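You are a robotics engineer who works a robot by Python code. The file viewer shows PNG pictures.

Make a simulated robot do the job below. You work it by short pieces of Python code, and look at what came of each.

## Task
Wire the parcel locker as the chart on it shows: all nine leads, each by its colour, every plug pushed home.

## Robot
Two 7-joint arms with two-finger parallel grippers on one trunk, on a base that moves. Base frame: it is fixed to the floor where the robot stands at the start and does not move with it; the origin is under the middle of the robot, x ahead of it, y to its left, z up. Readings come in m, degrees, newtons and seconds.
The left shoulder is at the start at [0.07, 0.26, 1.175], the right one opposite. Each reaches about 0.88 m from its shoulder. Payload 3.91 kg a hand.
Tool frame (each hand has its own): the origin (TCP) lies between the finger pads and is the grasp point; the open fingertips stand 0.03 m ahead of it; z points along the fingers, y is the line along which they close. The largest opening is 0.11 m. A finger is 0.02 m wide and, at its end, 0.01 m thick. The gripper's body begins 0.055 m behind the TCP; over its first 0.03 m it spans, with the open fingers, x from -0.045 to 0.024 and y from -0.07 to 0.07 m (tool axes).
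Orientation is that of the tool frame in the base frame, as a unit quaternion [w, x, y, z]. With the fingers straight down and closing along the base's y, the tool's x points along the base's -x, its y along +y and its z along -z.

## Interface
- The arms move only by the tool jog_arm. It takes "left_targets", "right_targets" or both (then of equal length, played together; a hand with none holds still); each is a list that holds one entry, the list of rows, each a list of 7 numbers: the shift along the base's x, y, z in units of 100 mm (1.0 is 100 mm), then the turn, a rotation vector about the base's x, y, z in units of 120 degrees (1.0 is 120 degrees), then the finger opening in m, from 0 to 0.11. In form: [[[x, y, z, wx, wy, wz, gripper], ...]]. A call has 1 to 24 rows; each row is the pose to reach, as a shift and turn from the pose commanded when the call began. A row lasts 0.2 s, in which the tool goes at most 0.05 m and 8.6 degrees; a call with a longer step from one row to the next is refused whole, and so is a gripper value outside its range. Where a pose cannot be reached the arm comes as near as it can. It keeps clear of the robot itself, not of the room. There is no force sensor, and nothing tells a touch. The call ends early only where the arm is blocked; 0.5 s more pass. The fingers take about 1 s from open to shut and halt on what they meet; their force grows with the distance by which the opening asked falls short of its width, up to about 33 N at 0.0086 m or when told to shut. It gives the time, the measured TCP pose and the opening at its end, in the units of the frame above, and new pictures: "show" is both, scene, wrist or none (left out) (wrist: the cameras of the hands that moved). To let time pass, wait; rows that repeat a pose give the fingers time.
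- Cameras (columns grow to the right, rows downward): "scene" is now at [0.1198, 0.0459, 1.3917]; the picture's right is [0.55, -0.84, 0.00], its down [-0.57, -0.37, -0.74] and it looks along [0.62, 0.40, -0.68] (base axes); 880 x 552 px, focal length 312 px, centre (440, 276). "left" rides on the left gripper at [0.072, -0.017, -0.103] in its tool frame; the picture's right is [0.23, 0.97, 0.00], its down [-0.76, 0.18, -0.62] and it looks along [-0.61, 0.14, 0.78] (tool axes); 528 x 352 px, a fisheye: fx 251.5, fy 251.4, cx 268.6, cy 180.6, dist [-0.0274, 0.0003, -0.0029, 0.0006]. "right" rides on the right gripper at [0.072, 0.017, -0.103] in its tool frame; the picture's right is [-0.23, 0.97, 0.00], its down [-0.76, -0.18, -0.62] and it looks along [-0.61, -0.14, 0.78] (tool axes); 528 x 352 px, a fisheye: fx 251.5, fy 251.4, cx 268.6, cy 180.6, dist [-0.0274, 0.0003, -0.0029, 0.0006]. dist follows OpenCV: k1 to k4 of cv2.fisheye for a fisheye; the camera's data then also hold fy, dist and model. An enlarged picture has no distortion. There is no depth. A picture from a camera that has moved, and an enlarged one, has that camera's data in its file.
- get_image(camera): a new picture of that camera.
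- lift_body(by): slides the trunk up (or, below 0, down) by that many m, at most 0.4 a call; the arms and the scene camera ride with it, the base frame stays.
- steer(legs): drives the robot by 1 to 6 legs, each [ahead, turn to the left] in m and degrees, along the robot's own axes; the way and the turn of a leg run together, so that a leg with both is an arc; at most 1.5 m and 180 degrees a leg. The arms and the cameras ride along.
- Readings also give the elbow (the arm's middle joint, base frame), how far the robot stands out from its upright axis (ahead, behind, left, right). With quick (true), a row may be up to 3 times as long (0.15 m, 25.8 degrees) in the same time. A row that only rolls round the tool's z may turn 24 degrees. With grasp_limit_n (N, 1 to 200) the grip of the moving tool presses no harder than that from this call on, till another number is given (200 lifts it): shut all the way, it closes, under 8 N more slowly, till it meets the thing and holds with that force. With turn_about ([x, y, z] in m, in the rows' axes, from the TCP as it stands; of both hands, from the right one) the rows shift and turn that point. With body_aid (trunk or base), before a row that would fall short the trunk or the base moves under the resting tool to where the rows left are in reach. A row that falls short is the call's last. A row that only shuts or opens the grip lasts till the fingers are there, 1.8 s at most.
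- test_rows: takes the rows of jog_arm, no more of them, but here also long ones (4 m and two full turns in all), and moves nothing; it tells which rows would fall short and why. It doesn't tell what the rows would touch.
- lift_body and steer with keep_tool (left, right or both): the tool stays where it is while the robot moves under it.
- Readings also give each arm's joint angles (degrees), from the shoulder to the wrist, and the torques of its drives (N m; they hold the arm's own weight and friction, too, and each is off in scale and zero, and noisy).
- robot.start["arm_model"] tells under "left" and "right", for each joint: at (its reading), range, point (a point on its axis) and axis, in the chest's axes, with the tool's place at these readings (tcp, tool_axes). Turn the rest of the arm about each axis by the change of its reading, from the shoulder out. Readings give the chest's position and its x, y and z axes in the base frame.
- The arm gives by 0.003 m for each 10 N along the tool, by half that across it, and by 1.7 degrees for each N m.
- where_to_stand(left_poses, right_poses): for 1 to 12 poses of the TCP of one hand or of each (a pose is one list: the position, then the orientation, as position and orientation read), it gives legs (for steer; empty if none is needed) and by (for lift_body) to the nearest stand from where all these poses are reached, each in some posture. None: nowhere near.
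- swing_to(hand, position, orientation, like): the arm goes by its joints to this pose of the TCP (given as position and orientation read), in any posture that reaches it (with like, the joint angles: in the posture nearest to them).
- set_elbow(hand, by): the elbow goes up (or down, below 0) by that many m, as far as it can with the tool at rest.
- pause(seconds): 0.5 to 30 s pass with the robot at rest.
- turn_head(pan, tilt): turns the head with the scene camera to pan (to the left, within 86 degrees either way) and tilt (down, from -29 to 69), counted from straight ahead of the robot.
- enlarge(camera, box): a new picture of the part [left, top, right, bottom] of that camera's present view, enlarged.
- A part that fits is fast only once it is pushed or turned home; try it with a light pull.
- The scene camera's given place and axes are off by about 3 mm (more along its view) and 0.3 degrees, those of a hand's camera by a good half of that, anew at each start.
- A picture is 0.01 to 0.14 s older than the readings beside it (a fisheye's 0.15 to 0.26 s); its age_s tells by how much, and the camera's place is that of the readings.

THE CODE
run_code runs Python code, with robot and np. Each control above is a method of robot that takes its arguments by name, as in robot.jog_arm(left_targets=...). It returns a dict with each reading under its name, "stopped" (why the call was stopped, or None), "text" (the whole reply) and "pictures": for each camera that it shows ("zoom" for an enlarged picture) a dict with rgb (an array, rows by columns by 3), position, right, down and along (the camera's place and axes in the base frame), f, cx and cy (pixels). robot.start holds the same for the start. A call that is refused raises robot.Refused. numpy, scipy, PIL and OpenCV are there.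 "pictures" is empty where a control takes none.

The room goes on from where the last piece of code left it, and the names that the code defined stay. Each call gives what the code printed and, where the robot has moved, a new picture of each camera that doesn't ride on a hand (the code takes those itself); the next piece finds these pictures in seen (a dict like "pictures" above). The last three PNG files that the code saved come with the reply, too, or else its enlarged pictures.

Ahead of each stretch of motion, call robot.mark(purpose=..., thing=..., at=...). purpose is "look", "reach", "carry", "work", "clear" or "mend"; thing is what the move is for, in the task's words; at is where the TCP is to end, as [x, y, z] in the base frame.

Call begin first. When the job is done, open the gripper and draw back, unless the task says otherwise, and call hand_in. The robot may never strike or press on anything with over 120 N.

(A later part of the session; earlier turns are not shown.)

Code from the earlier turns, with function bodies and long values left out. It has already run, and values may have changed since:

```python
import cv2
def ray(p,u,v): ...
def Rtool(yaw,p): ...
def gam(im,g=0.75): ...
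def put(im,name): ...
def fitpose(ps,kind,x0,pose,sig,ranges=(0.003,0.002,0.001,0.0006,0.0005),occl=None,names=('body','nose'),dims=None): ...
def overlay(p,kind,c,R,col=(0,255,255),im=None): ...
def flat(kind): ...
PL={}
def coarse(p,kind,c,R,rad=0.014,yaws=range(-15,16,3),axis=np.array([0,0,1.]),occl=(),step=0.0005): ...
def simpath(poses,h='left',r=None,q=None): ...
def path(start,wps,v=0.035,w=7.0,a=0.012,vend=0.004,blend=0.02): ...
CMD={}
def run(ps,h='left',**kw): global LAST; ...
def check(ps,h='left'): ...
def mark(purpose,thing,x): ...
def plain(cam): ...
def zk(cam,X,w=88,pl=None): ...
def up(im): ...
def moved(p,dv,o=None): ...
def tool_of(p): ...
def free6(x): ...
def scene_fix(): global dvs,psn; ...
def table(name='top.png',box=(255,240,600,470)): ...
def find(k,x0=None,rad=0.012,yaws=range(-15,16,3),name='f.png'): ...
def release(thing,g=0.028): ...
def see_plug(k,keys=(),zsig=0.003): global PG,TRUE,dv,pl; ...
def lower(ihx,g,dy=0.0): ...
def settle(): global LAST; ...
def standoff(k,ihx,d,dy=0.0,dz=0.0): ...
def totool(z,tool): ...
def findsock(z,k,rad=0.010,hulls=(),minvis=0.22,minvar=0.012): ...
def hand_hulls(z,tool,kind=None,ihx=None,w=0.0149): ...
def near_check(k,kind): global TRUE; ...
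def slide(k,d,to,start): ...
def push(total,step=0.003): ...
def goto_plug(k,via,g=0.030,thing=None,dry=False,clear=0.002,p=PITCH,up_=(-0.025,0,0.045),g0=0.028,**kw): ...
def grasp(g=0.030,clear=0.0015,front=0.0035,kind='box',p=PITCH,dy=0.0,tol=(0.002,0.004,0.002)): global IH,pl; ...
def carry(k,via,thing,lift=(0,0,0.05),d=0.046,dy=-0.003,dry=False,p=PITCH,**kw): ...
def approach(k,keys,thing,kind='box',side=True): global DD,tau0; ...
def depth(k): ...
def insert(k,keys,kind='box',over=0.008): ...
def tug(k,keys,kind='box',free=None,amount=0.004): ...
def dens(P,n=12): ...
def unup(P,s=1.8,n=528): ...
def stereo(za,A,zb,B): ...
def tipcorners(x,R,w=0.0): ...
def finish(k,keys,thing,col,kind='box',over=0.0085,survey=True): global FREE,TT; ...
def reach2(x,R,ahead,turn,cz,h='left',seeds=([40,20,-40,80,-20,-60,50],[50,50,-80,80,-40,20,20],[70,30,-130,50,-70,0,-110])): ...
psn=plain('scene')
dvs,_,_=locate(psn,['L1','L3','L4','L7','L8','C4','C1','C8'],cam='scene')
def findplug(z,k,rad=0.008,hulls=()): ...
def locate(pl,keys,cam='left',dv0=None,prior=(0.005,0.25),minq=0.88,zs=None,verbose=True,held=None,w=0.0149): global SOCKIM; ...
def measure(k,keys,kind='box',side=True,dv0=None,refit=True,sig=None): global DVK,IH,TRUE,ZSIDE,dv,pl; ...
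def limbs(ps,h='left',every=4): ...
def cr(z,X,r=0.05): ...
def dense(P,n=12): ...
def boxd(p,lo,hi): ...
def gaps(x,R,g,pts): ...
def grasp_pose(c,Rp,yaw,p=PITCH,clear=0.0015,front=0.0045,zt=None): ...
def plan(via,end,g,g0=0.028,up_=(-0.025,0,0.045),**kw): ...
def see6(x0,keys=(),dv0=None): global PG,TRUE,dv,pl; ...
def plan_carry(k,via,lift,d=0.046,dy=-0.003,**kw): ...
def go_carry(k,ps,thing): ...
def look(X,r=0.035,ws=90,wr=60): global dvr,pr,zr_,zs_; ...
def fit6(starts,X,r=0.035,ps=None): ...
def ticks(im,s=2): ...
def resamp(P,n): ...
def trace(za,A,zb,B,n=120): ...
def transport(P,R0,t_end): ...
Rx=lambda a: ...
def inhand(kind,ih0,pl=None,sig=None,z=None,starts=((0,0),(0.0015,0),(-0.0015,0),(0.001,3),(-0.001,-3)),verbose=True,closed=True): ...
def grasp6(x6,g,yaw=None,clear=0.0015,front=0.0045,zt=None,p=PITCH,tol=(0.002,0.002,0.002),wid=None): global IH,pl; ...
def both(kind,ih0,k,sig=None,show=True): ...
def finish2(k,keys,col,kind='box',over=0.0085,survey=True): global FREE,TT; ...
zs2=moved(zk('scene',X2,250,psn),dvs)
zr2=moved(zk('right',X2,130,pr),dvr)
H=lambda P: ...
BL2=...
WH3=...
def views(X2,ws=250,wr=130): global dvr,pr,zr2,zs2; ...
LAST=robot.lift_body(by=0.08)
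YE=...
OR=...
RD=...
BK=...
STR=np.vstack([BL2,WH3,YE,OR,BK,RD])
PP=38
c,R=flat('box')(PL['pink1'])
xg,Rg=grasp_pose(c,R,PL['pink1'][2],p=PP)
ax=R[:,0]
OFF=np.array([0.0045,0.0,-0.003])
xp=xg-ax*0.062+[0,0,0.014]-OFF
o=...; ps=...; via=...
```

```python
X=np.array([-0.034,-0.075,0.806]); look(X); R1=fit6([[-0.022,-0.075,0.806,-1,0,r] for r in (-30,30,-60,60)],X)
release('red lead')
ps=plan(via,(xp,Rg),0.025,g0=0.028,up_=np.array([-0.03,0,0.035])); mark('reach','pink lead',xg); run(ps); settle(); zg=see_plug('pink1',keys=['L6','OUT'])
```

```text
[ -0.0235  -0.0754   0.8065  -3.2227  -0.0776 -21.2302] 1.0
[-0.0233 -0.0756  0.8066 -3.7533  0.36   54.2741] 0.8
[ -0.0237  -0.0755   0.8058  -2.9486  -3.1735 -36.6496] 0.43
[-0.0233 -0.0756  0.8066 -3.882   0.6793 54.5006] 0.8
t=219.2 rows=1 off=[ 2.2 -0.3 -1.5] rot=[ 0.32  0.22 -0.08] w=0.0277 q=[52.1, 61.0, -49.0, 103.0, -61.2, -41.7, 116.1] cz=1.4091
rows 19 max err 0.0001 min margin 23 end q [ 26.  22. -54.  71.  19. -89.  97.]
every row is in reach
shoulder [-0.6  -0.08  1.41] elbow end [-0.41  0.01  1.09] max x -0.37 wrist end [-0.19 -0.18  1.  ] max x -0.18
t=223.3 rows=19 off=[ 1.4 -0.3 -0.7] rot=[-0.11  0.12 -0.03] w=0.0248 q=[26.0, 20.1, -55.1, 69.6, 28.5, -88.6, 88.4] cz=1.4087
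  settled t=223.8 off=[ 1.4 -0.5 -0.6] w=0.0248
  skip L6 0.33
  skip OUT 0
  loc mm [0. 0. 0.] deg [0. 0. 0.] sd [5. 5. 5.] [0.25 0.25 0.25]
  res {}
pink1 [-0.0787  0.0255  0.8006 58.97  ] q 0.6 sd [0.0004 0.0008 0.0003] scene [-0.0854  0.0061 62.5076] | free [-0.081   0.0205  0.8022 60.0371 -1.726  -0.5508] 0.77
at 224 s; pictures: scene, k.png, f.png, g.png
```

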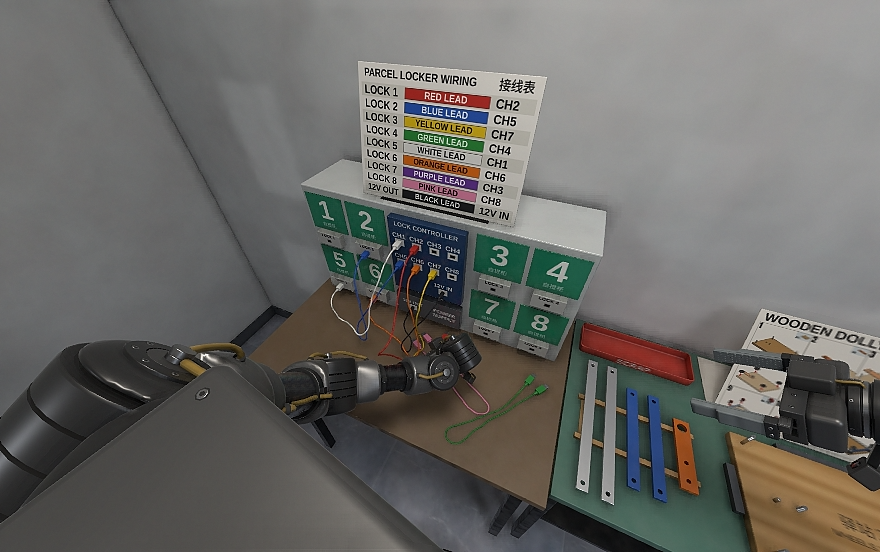

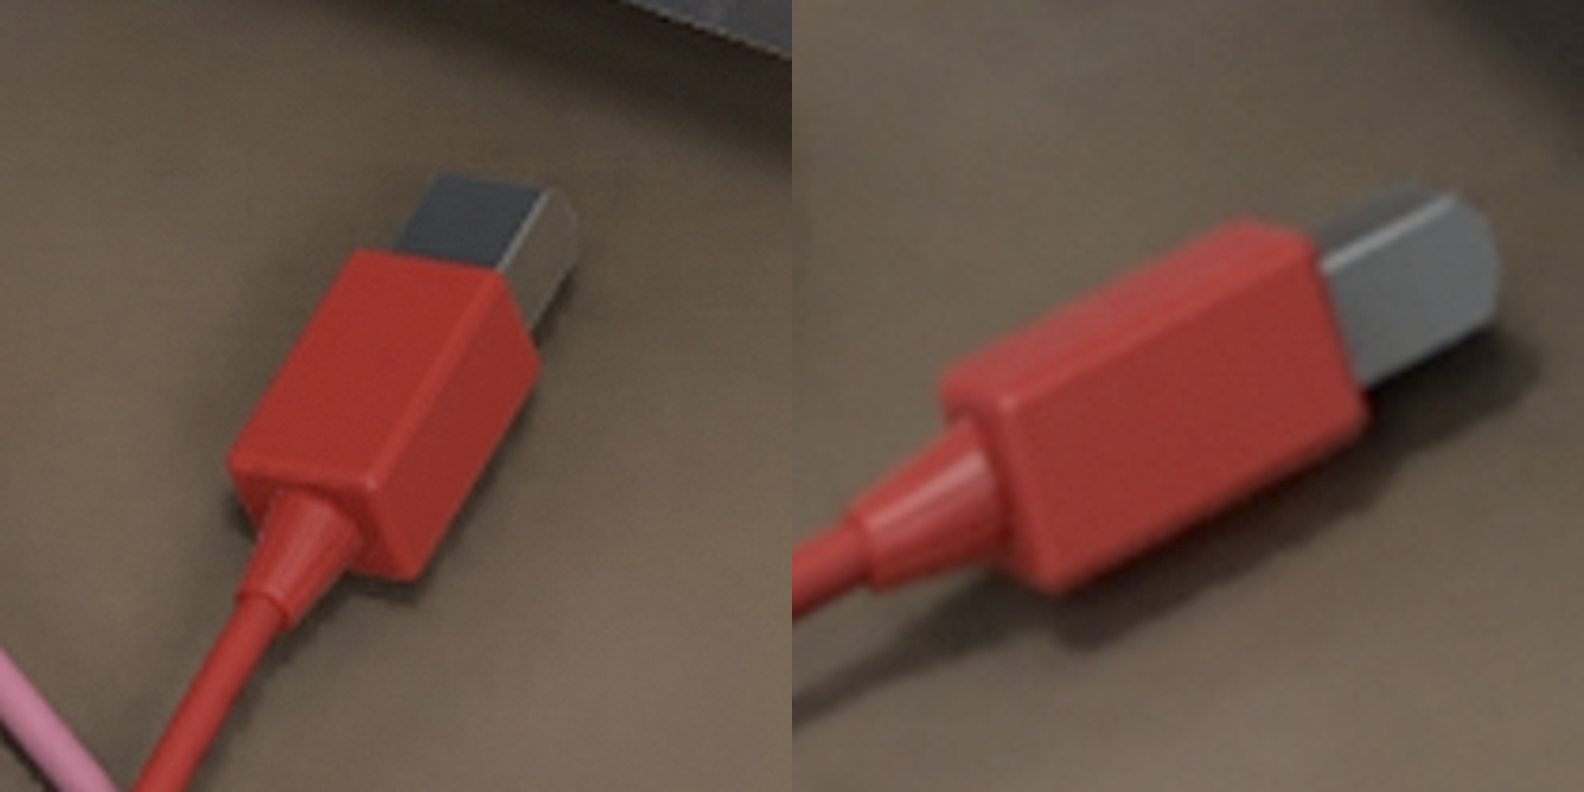

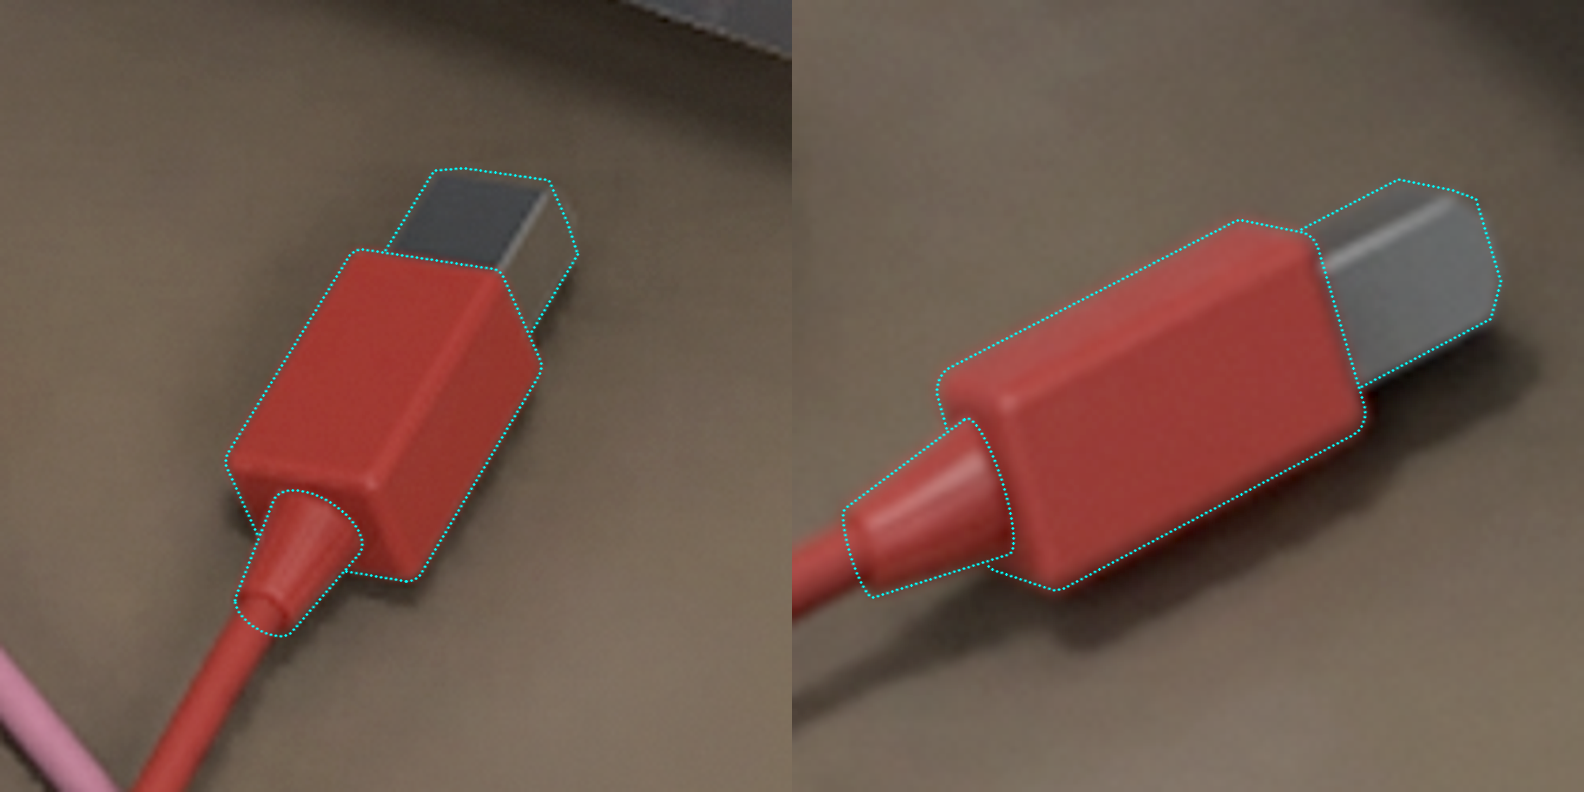

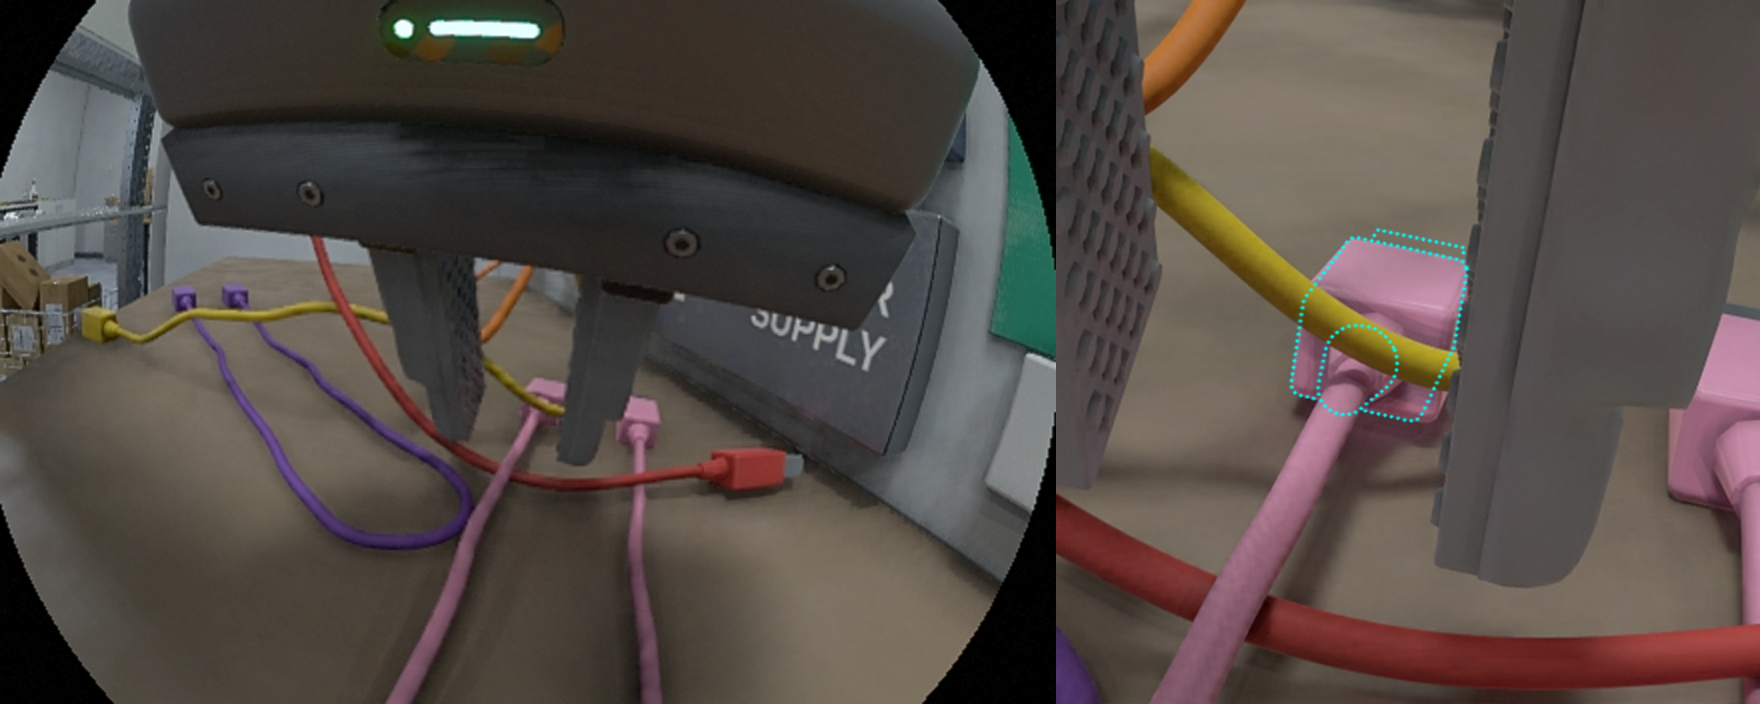

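```python
scene_fix(); pl=plain('left')
X=np.array([-0.034,-0.075,0.806]); zs_=moved(zk('scene',X,90,psn),dvs)
for nm,x6 in (('red1',R1),('pink2',np.array([*PL['pink2'][:2],0.8045,PL['pink2'][2],0,0]))):
    c,R=free6(x6); z=zk('left',c+R@[-0.012,0,0.002],88,pl)
    oc=(lambda p:hand_hulls(p,tool_of(pl),None,None,w=0.025)) if nm=='pink2' else None
    c2,R2=coarse(z,'box',c+[0,0,0.002],R,0.008,[0],occl=oc(z) if oc else ())
    x,q,sd=fitpose([z],'box',[*c2,*x6[3:]],free6,[0.003,0.003,0.003,2,2,4],ranges=(0.002,0.001,0.0005,0.0004),names=('body',),occl=oc)
    print(nm,x,round(q,2),'seen-true mm',((x[:3]-c)*1000).round(1),sd[:3].round(4)); put(up(overlay(z,'box',*free6(x))),nm+'.png')
print(tool_of(pl)[0],CMD['left'][0])
c,R=flat('box')(PL['pink1']); xt,Rt=tool_of(pl); print('lowest corner (s,lat,z)',R.T@(xt+Rt@[0.01,0,0.03]-c)+[0,0,c[2]])
put(ticks(gam(zk('scene',np.array([-0.1,-0.03,0.81]),80,psn)['rgb'])),'s2.png')
```

```text
red1 [ -0.0242  -0.075    0.8092  -3.184   -0.1271 -19.9807] 1.0 seen-true mm [-0.7  0.4  2.7] [0.0005 0.0003 0.0002]
pink2 [-0.0488 -0.0094  0.8056 61.7781 -0.5329 -0.6649] 1.0 seen-true mm [1.9 4.  1.1] [0.0014 0.0019 0.0008]
[-0.1315 -0.074   0.8453] [-0.1328 -0.0762  0.8463]
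lowest corner (s,lat,z) [-0.0819  0.0038  0.8155]
at 224 s; pictures: red1.png, pink2.png, s2.png
```

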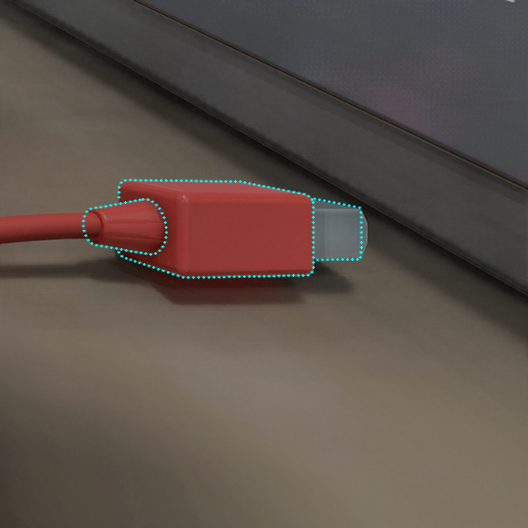

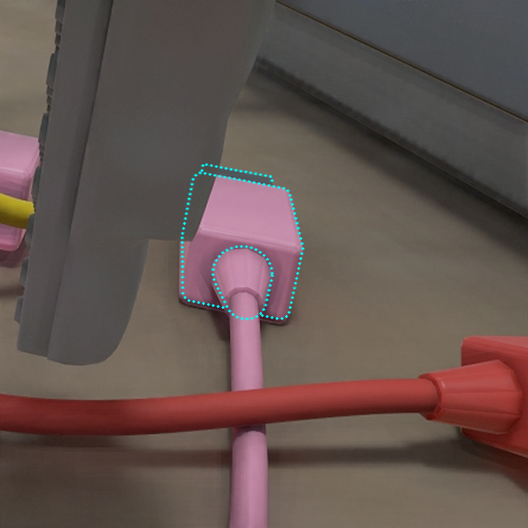

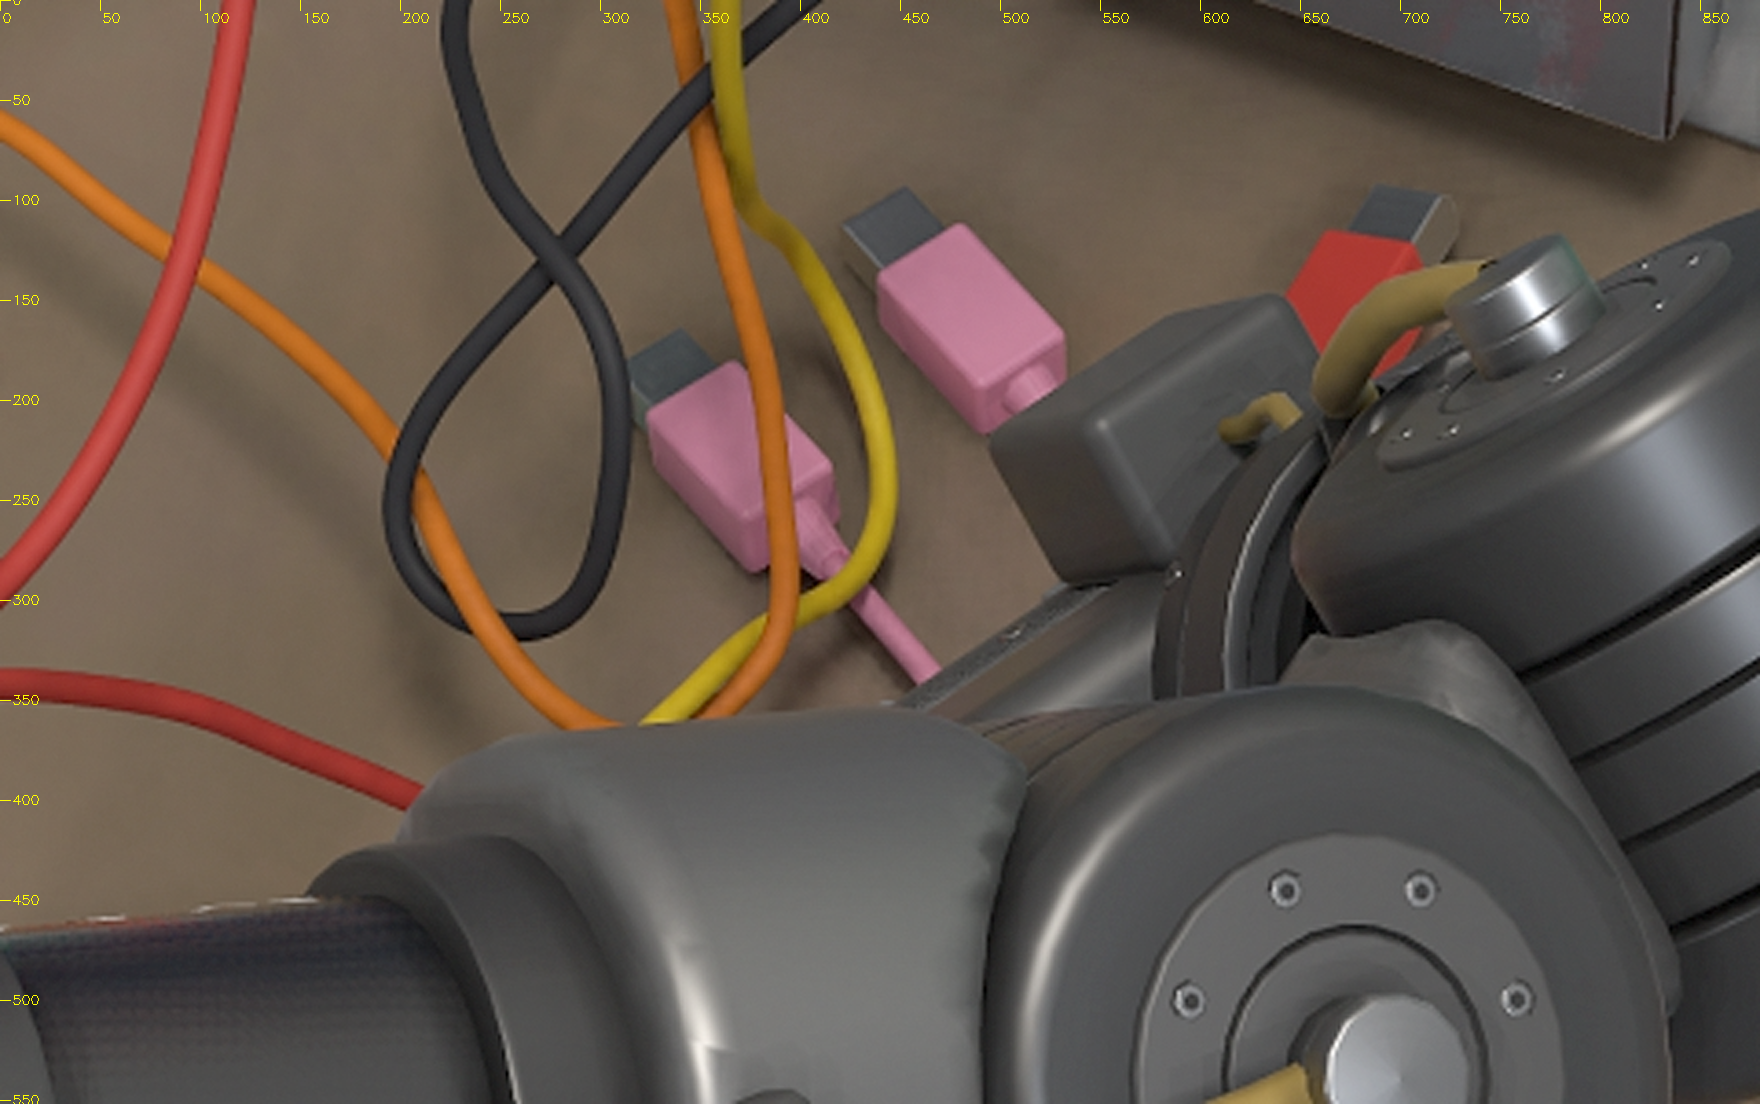

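```python
zsx=moved(zk('scene',np.array([-0.1,-0.03,0.81]),80,psn),dvs); dvh=np.array([0.0007,-0.0004,-0.0027,0,0,0]); zh=moved(zg,dvh)
hp=lambda P:[(528-(a-1056)*0.75,528-b*0.75) for a,b in P]
Y_=stereo(zh,hp([(1155,178),(1230,245),(1310,308),(1390,352),(1455,372)]),zsx,[tuple(p) for p in resamp(H([(880,380),(884,450),(878,530),(852,578),(815,603),(760,635),(700,680),(650,720)]),30)])
print('yellow s,lat,z,miss'); print(np.c_[(Y_[:,:3]-c)@R+[0,0,c[2]],Y_[:,3]].round(4))
for p in hp([(1335,420),(1290,500),(1240,600),(1190,690)]):
    o,d=ray(zh,*p); t=-((o-c)@R[:,1])/(d@R[:,1]); 
    print('pink ray at z=.806',((o+d*(0.806-o[2])/d[2]-c)@R).round(4))
for p in hp([(1070,515),(1240,612),(1450,655)]):
    o,d=ray(zh,*p); print('red ray at z=.805',((o+d*(0.805-o[2])/d[2]-c)@R).round(4))
```

```text
yellow s,lat,z,miss
[[-0.0515  0.021   0.8292  0.    ]
 [-0.0485  0.0138  0.8233  0.    ]
 [-0.0456  0.0059  0.8177  0.0001]
 [-0.041  -0.0019  0.8132  0.0001]
 [-0.0352 -0.0081  0.8103  0.0001]]
pink ray at z=.806 [-0.0429  0.0022  0.0015]
pink ray at z=.806 [-0.0618  0.0032  0.0015]
pink ray at z=.806 [-0.0806  0.0038  0.0015]
pink ray at z=.806 [-0.0945  0.0045  0.0015]
red ray at z=.805 [-0.0711  0.0203  0.0005]
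red ray at z=.805 [-0.0806  0.0036  0.0005]
red ray at z=.805 [-0.0801 -0.0129  0.0005]
at 224 s; pictures: 1402_zoom.png
```

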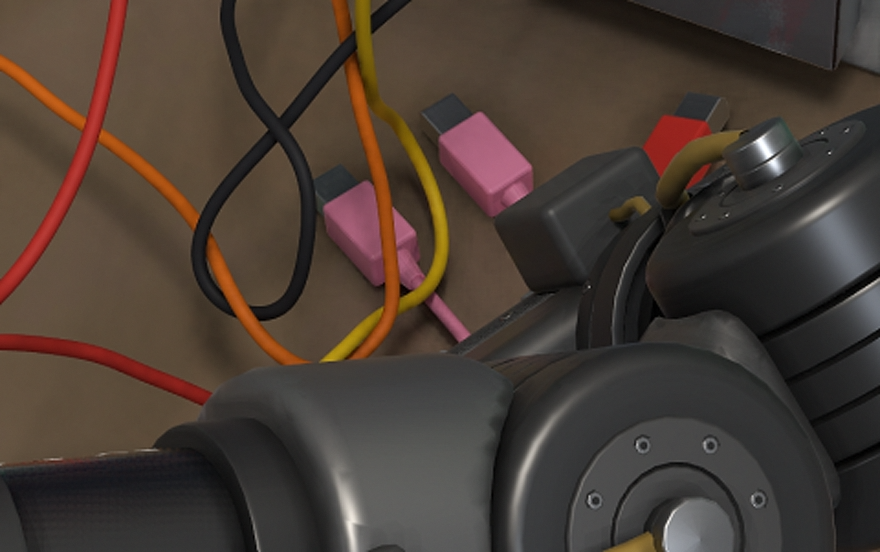

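```python
TRUE=tool_of(moved(pl,dvh)); xt,Rt=TRUE; low=xt+Rt@[0.01,0,0.03]
goal=c+R@[-0.063,0.003,0]; goal[2]=0.8012; d=goal-low; print(R.T@d)
x0,R0_,_=CMD['left']; mark('reach','pink lead',xt+d)
run(path(CMD['left'],[(x0+ax*0.011+[0,0,-0.002],R0_,0.019),(x0+d,R0_,0.015)],v=0.012,a=0.007,vend=0.003,blend=0.004)); settle()
pl=plain('left'); zz=zk('left',goal,110,pl); put(cv2.resize(up(gam(zz['rgb'])),None,fx=1.5,fy=1.5),'h.png')
```

```text
[ 0.0189 -0.     -0.0116]
t=225.0 rows=4 off=[ 2.8  0.1 -2.2] rot=[-0.06  0.02 -0.05] w=0.0159 q=[25.5, 19.4, -51.4, 65.3, 26.7, -84.0, 87.2] cz=1.4087
  settled t=225.6 off=[ 2.8  0.1 -2.4] w=0.0159
at 226 s; pictures: scene, h.png
```

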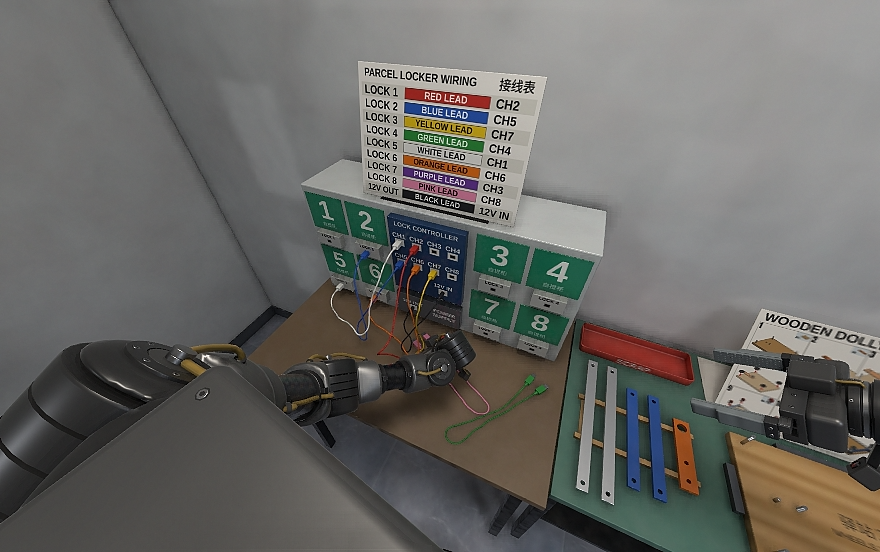

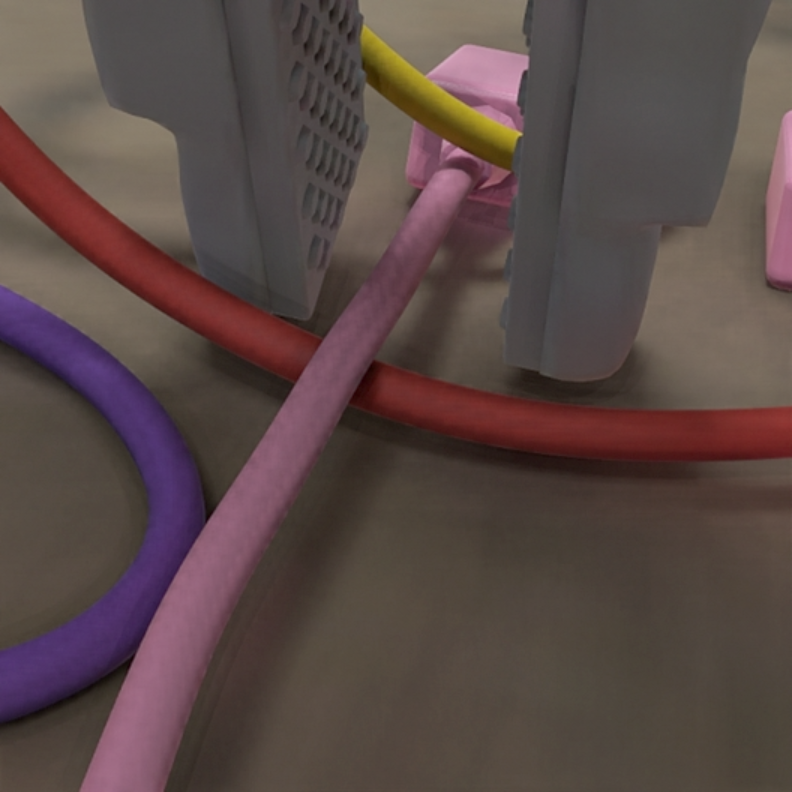

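```python
x0,R0_,_=CMD['left']; run([(x0,R0_,0.0)]); w=LAST['left_gripper_width']
if 0.001<w<0.0055:
    lat=R[:,1]; xe=x0-ax*0.118-lat*0.012+[0,0,0.003]
    mark('carry','pink lead',xe+OFF)
    run(path(CMD['left'],[(x0-ax*0.008+[0,0,0.014],R0_,0.0),(x0-ax*0.055-lat*0.003+[0,0,0.03],R0_,0.0),(x0-ax*0.10-lat*0.012+[0,0,0.024],R0_,0.0)],v=0.018,a=0.008,vend=0.004,blend=0.008)); settle()
pl=plain('left'); xt,Rt=tool_of(pl); zz=zk('left',xt+Rt@[0,0,0.045],130,pl); put(np.hstack([cv2.resize(up(gam(zz['rgb'])),(704,704)),cv2.resize(up(gam(pl['rgb'])),None,fx=2,fy=2,interpolation=cv2.INTER_CUBIC)]),'h.png'); TT=table()
```

```text
t=226.4 rows=1 off=[ 2.9  0.  -2.5] rot=[-0.06  0.02 -0.05] w=0.003 q=[25.5, 19.3, -51.4, 65.2, 26.7, -84.0, 87.2] cz=1.4087
t=228.7 rows=9 off=[ 2.  -2.2 -0.5] rot=[-0.11  0.12 -0.03] w=0.003 q=[29.9, 15.5, -66.2, 71.4, 32.3, -97.3, 93.6] cz=1.4087
  settled t=229.5 off=[ 1.8 -2.  -0.5] w=0.003
at 230 s; pictures: scene, h.png, top.png
```

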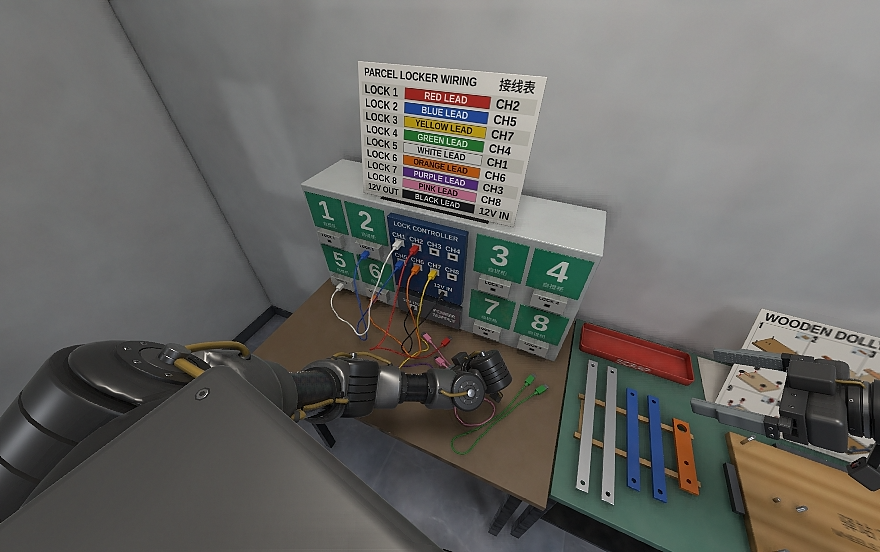

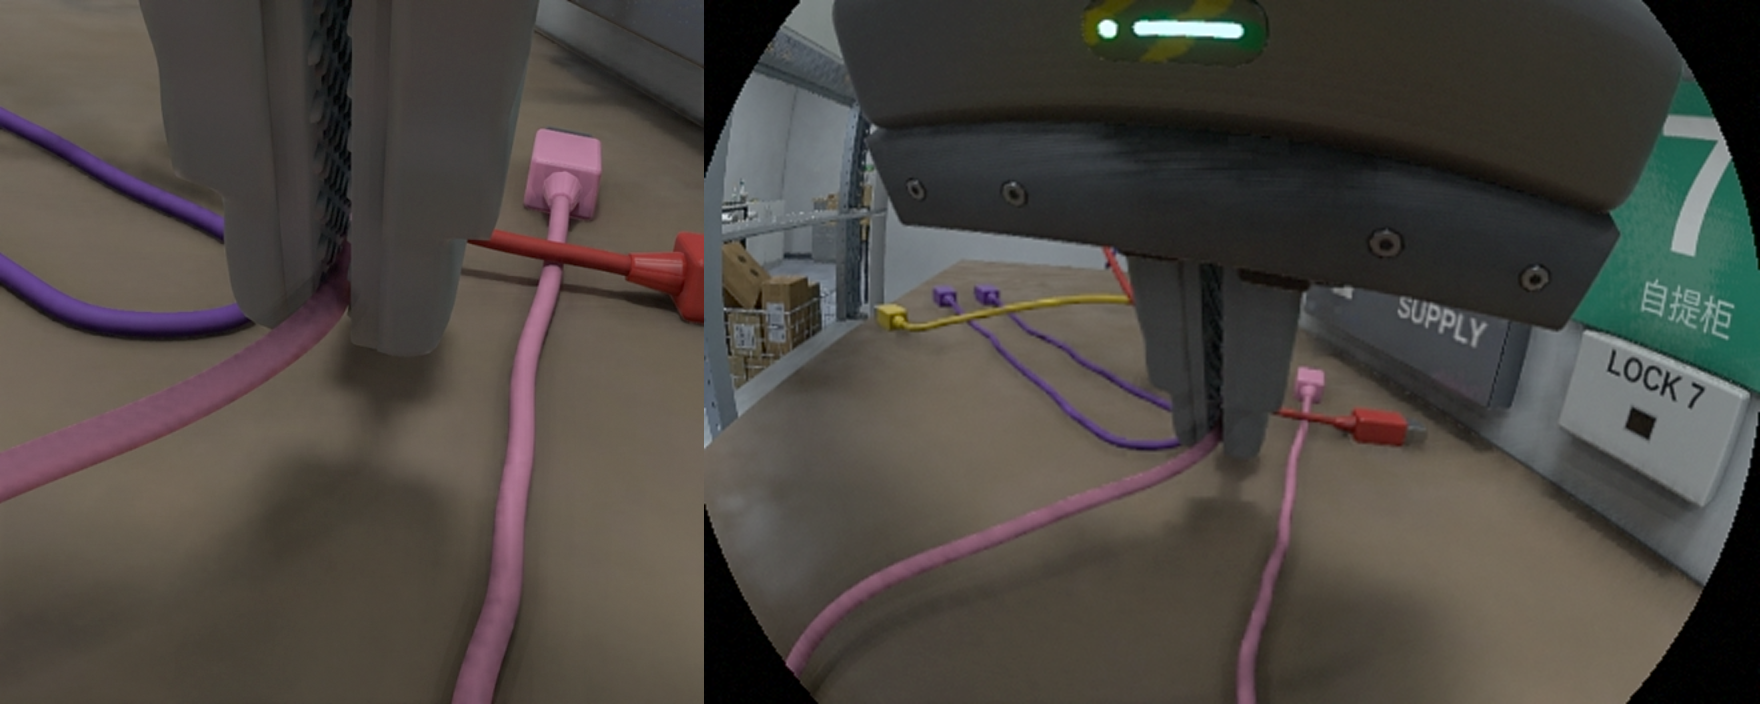

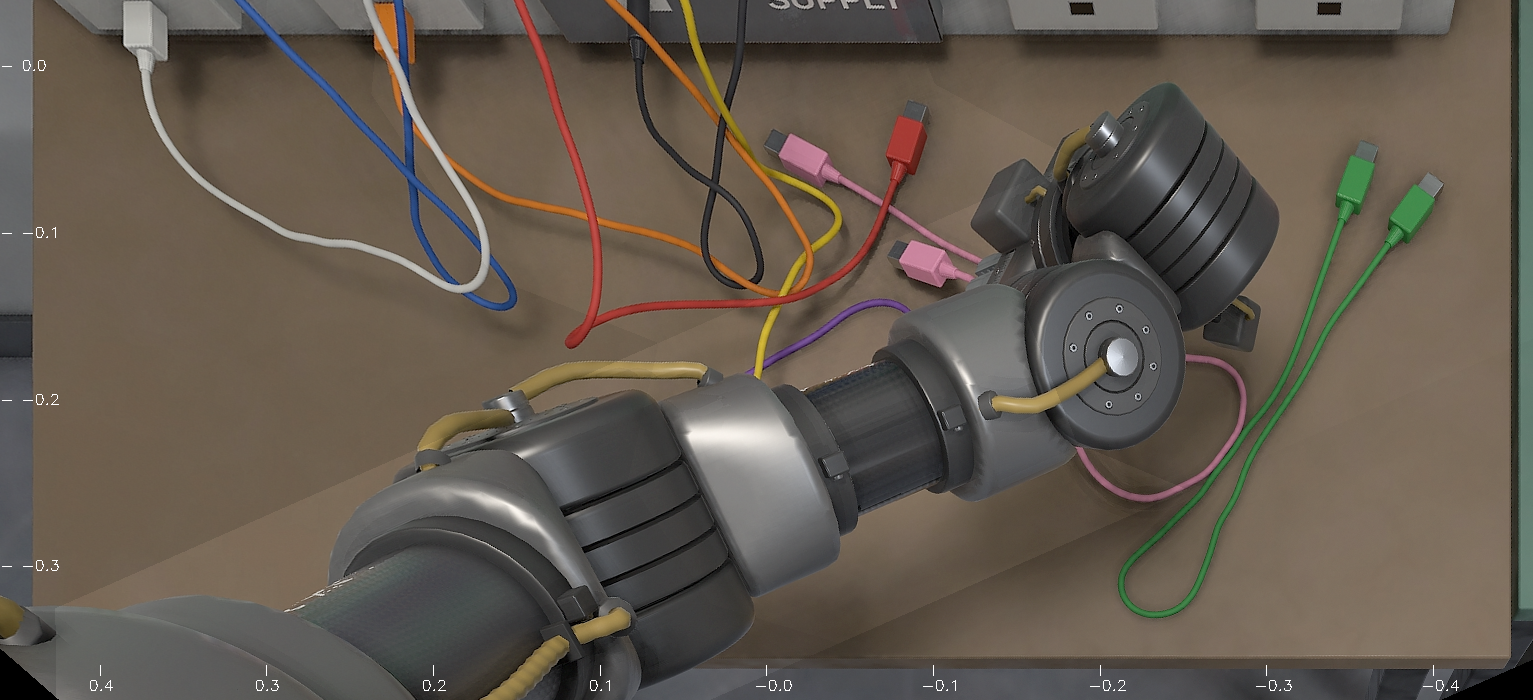

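```python
x0,R0_,_=CMD['left']; print('pinch now',x0+OFF+R0_@[0.01,0,0.03])
Re=Rtool(36,PP); xe=np.array([-0.207,-0.153,0.8015])-Re@[0.01,0,0.03]-OFF
mark('carry','pink lead',xe+OFF); ps=path(CMD['left'],[(xe+[0.006,0.003,0.016],Re,0.0),(xe,Re,0.0)],v=0.02,w=7,a=0.008,vend=0.003,blend=0.008); check(ps); run(ps)
mark('clear','pink lead',xe+[0,0,0.04]); run([(xe,Re,0.02)]); settle()
pl=plain('left'); xt,Rt=tool_of(pl); zz=zk('left',xt+Rt@[0,0,0.045],130,pl); put(np.hstack([cv2.resize(up(gam(zz['rgb'])),(704,704)),cv2.resize(up(gam(pl['rgb'])),None,fx=2,fy=2,interpolation=cv2.INTER_CUBIC)]),'h.png')
views(np.array([-0.1,-0.04,0.86]),150,110)
```

```text
pinch now [-0.1501 -0.1443  0.8259]
rows 8 max err 0.0 min margin 18 end q [ 28.  27. -81.  89.  18. -88. 102.]
every row is in reach
t=231.4 rows=8 off=[ 2.  -0.5 -1.8] rot=[-0.08  0.46  0.28] w=0.003 q=[26.6, 25.7, -81.3, 87.4, 30.2, -87.2, 90.8] cz=1.4087
t=232.1 rows=1 off=[ 1.8 -0.9 -2.2] rot=[0.17 0.03 0.2 ] w=0.0197 q=[27.2, 25.6, -82.6, 87.2, 30.7, -87.3, 91.5] cz=1.4087
  settled t=232.6 off=[ 1.6 -1.  -2.3] w=0.0197
at 233 s; pictures: scene, h.png, s2.png, r2.png
```

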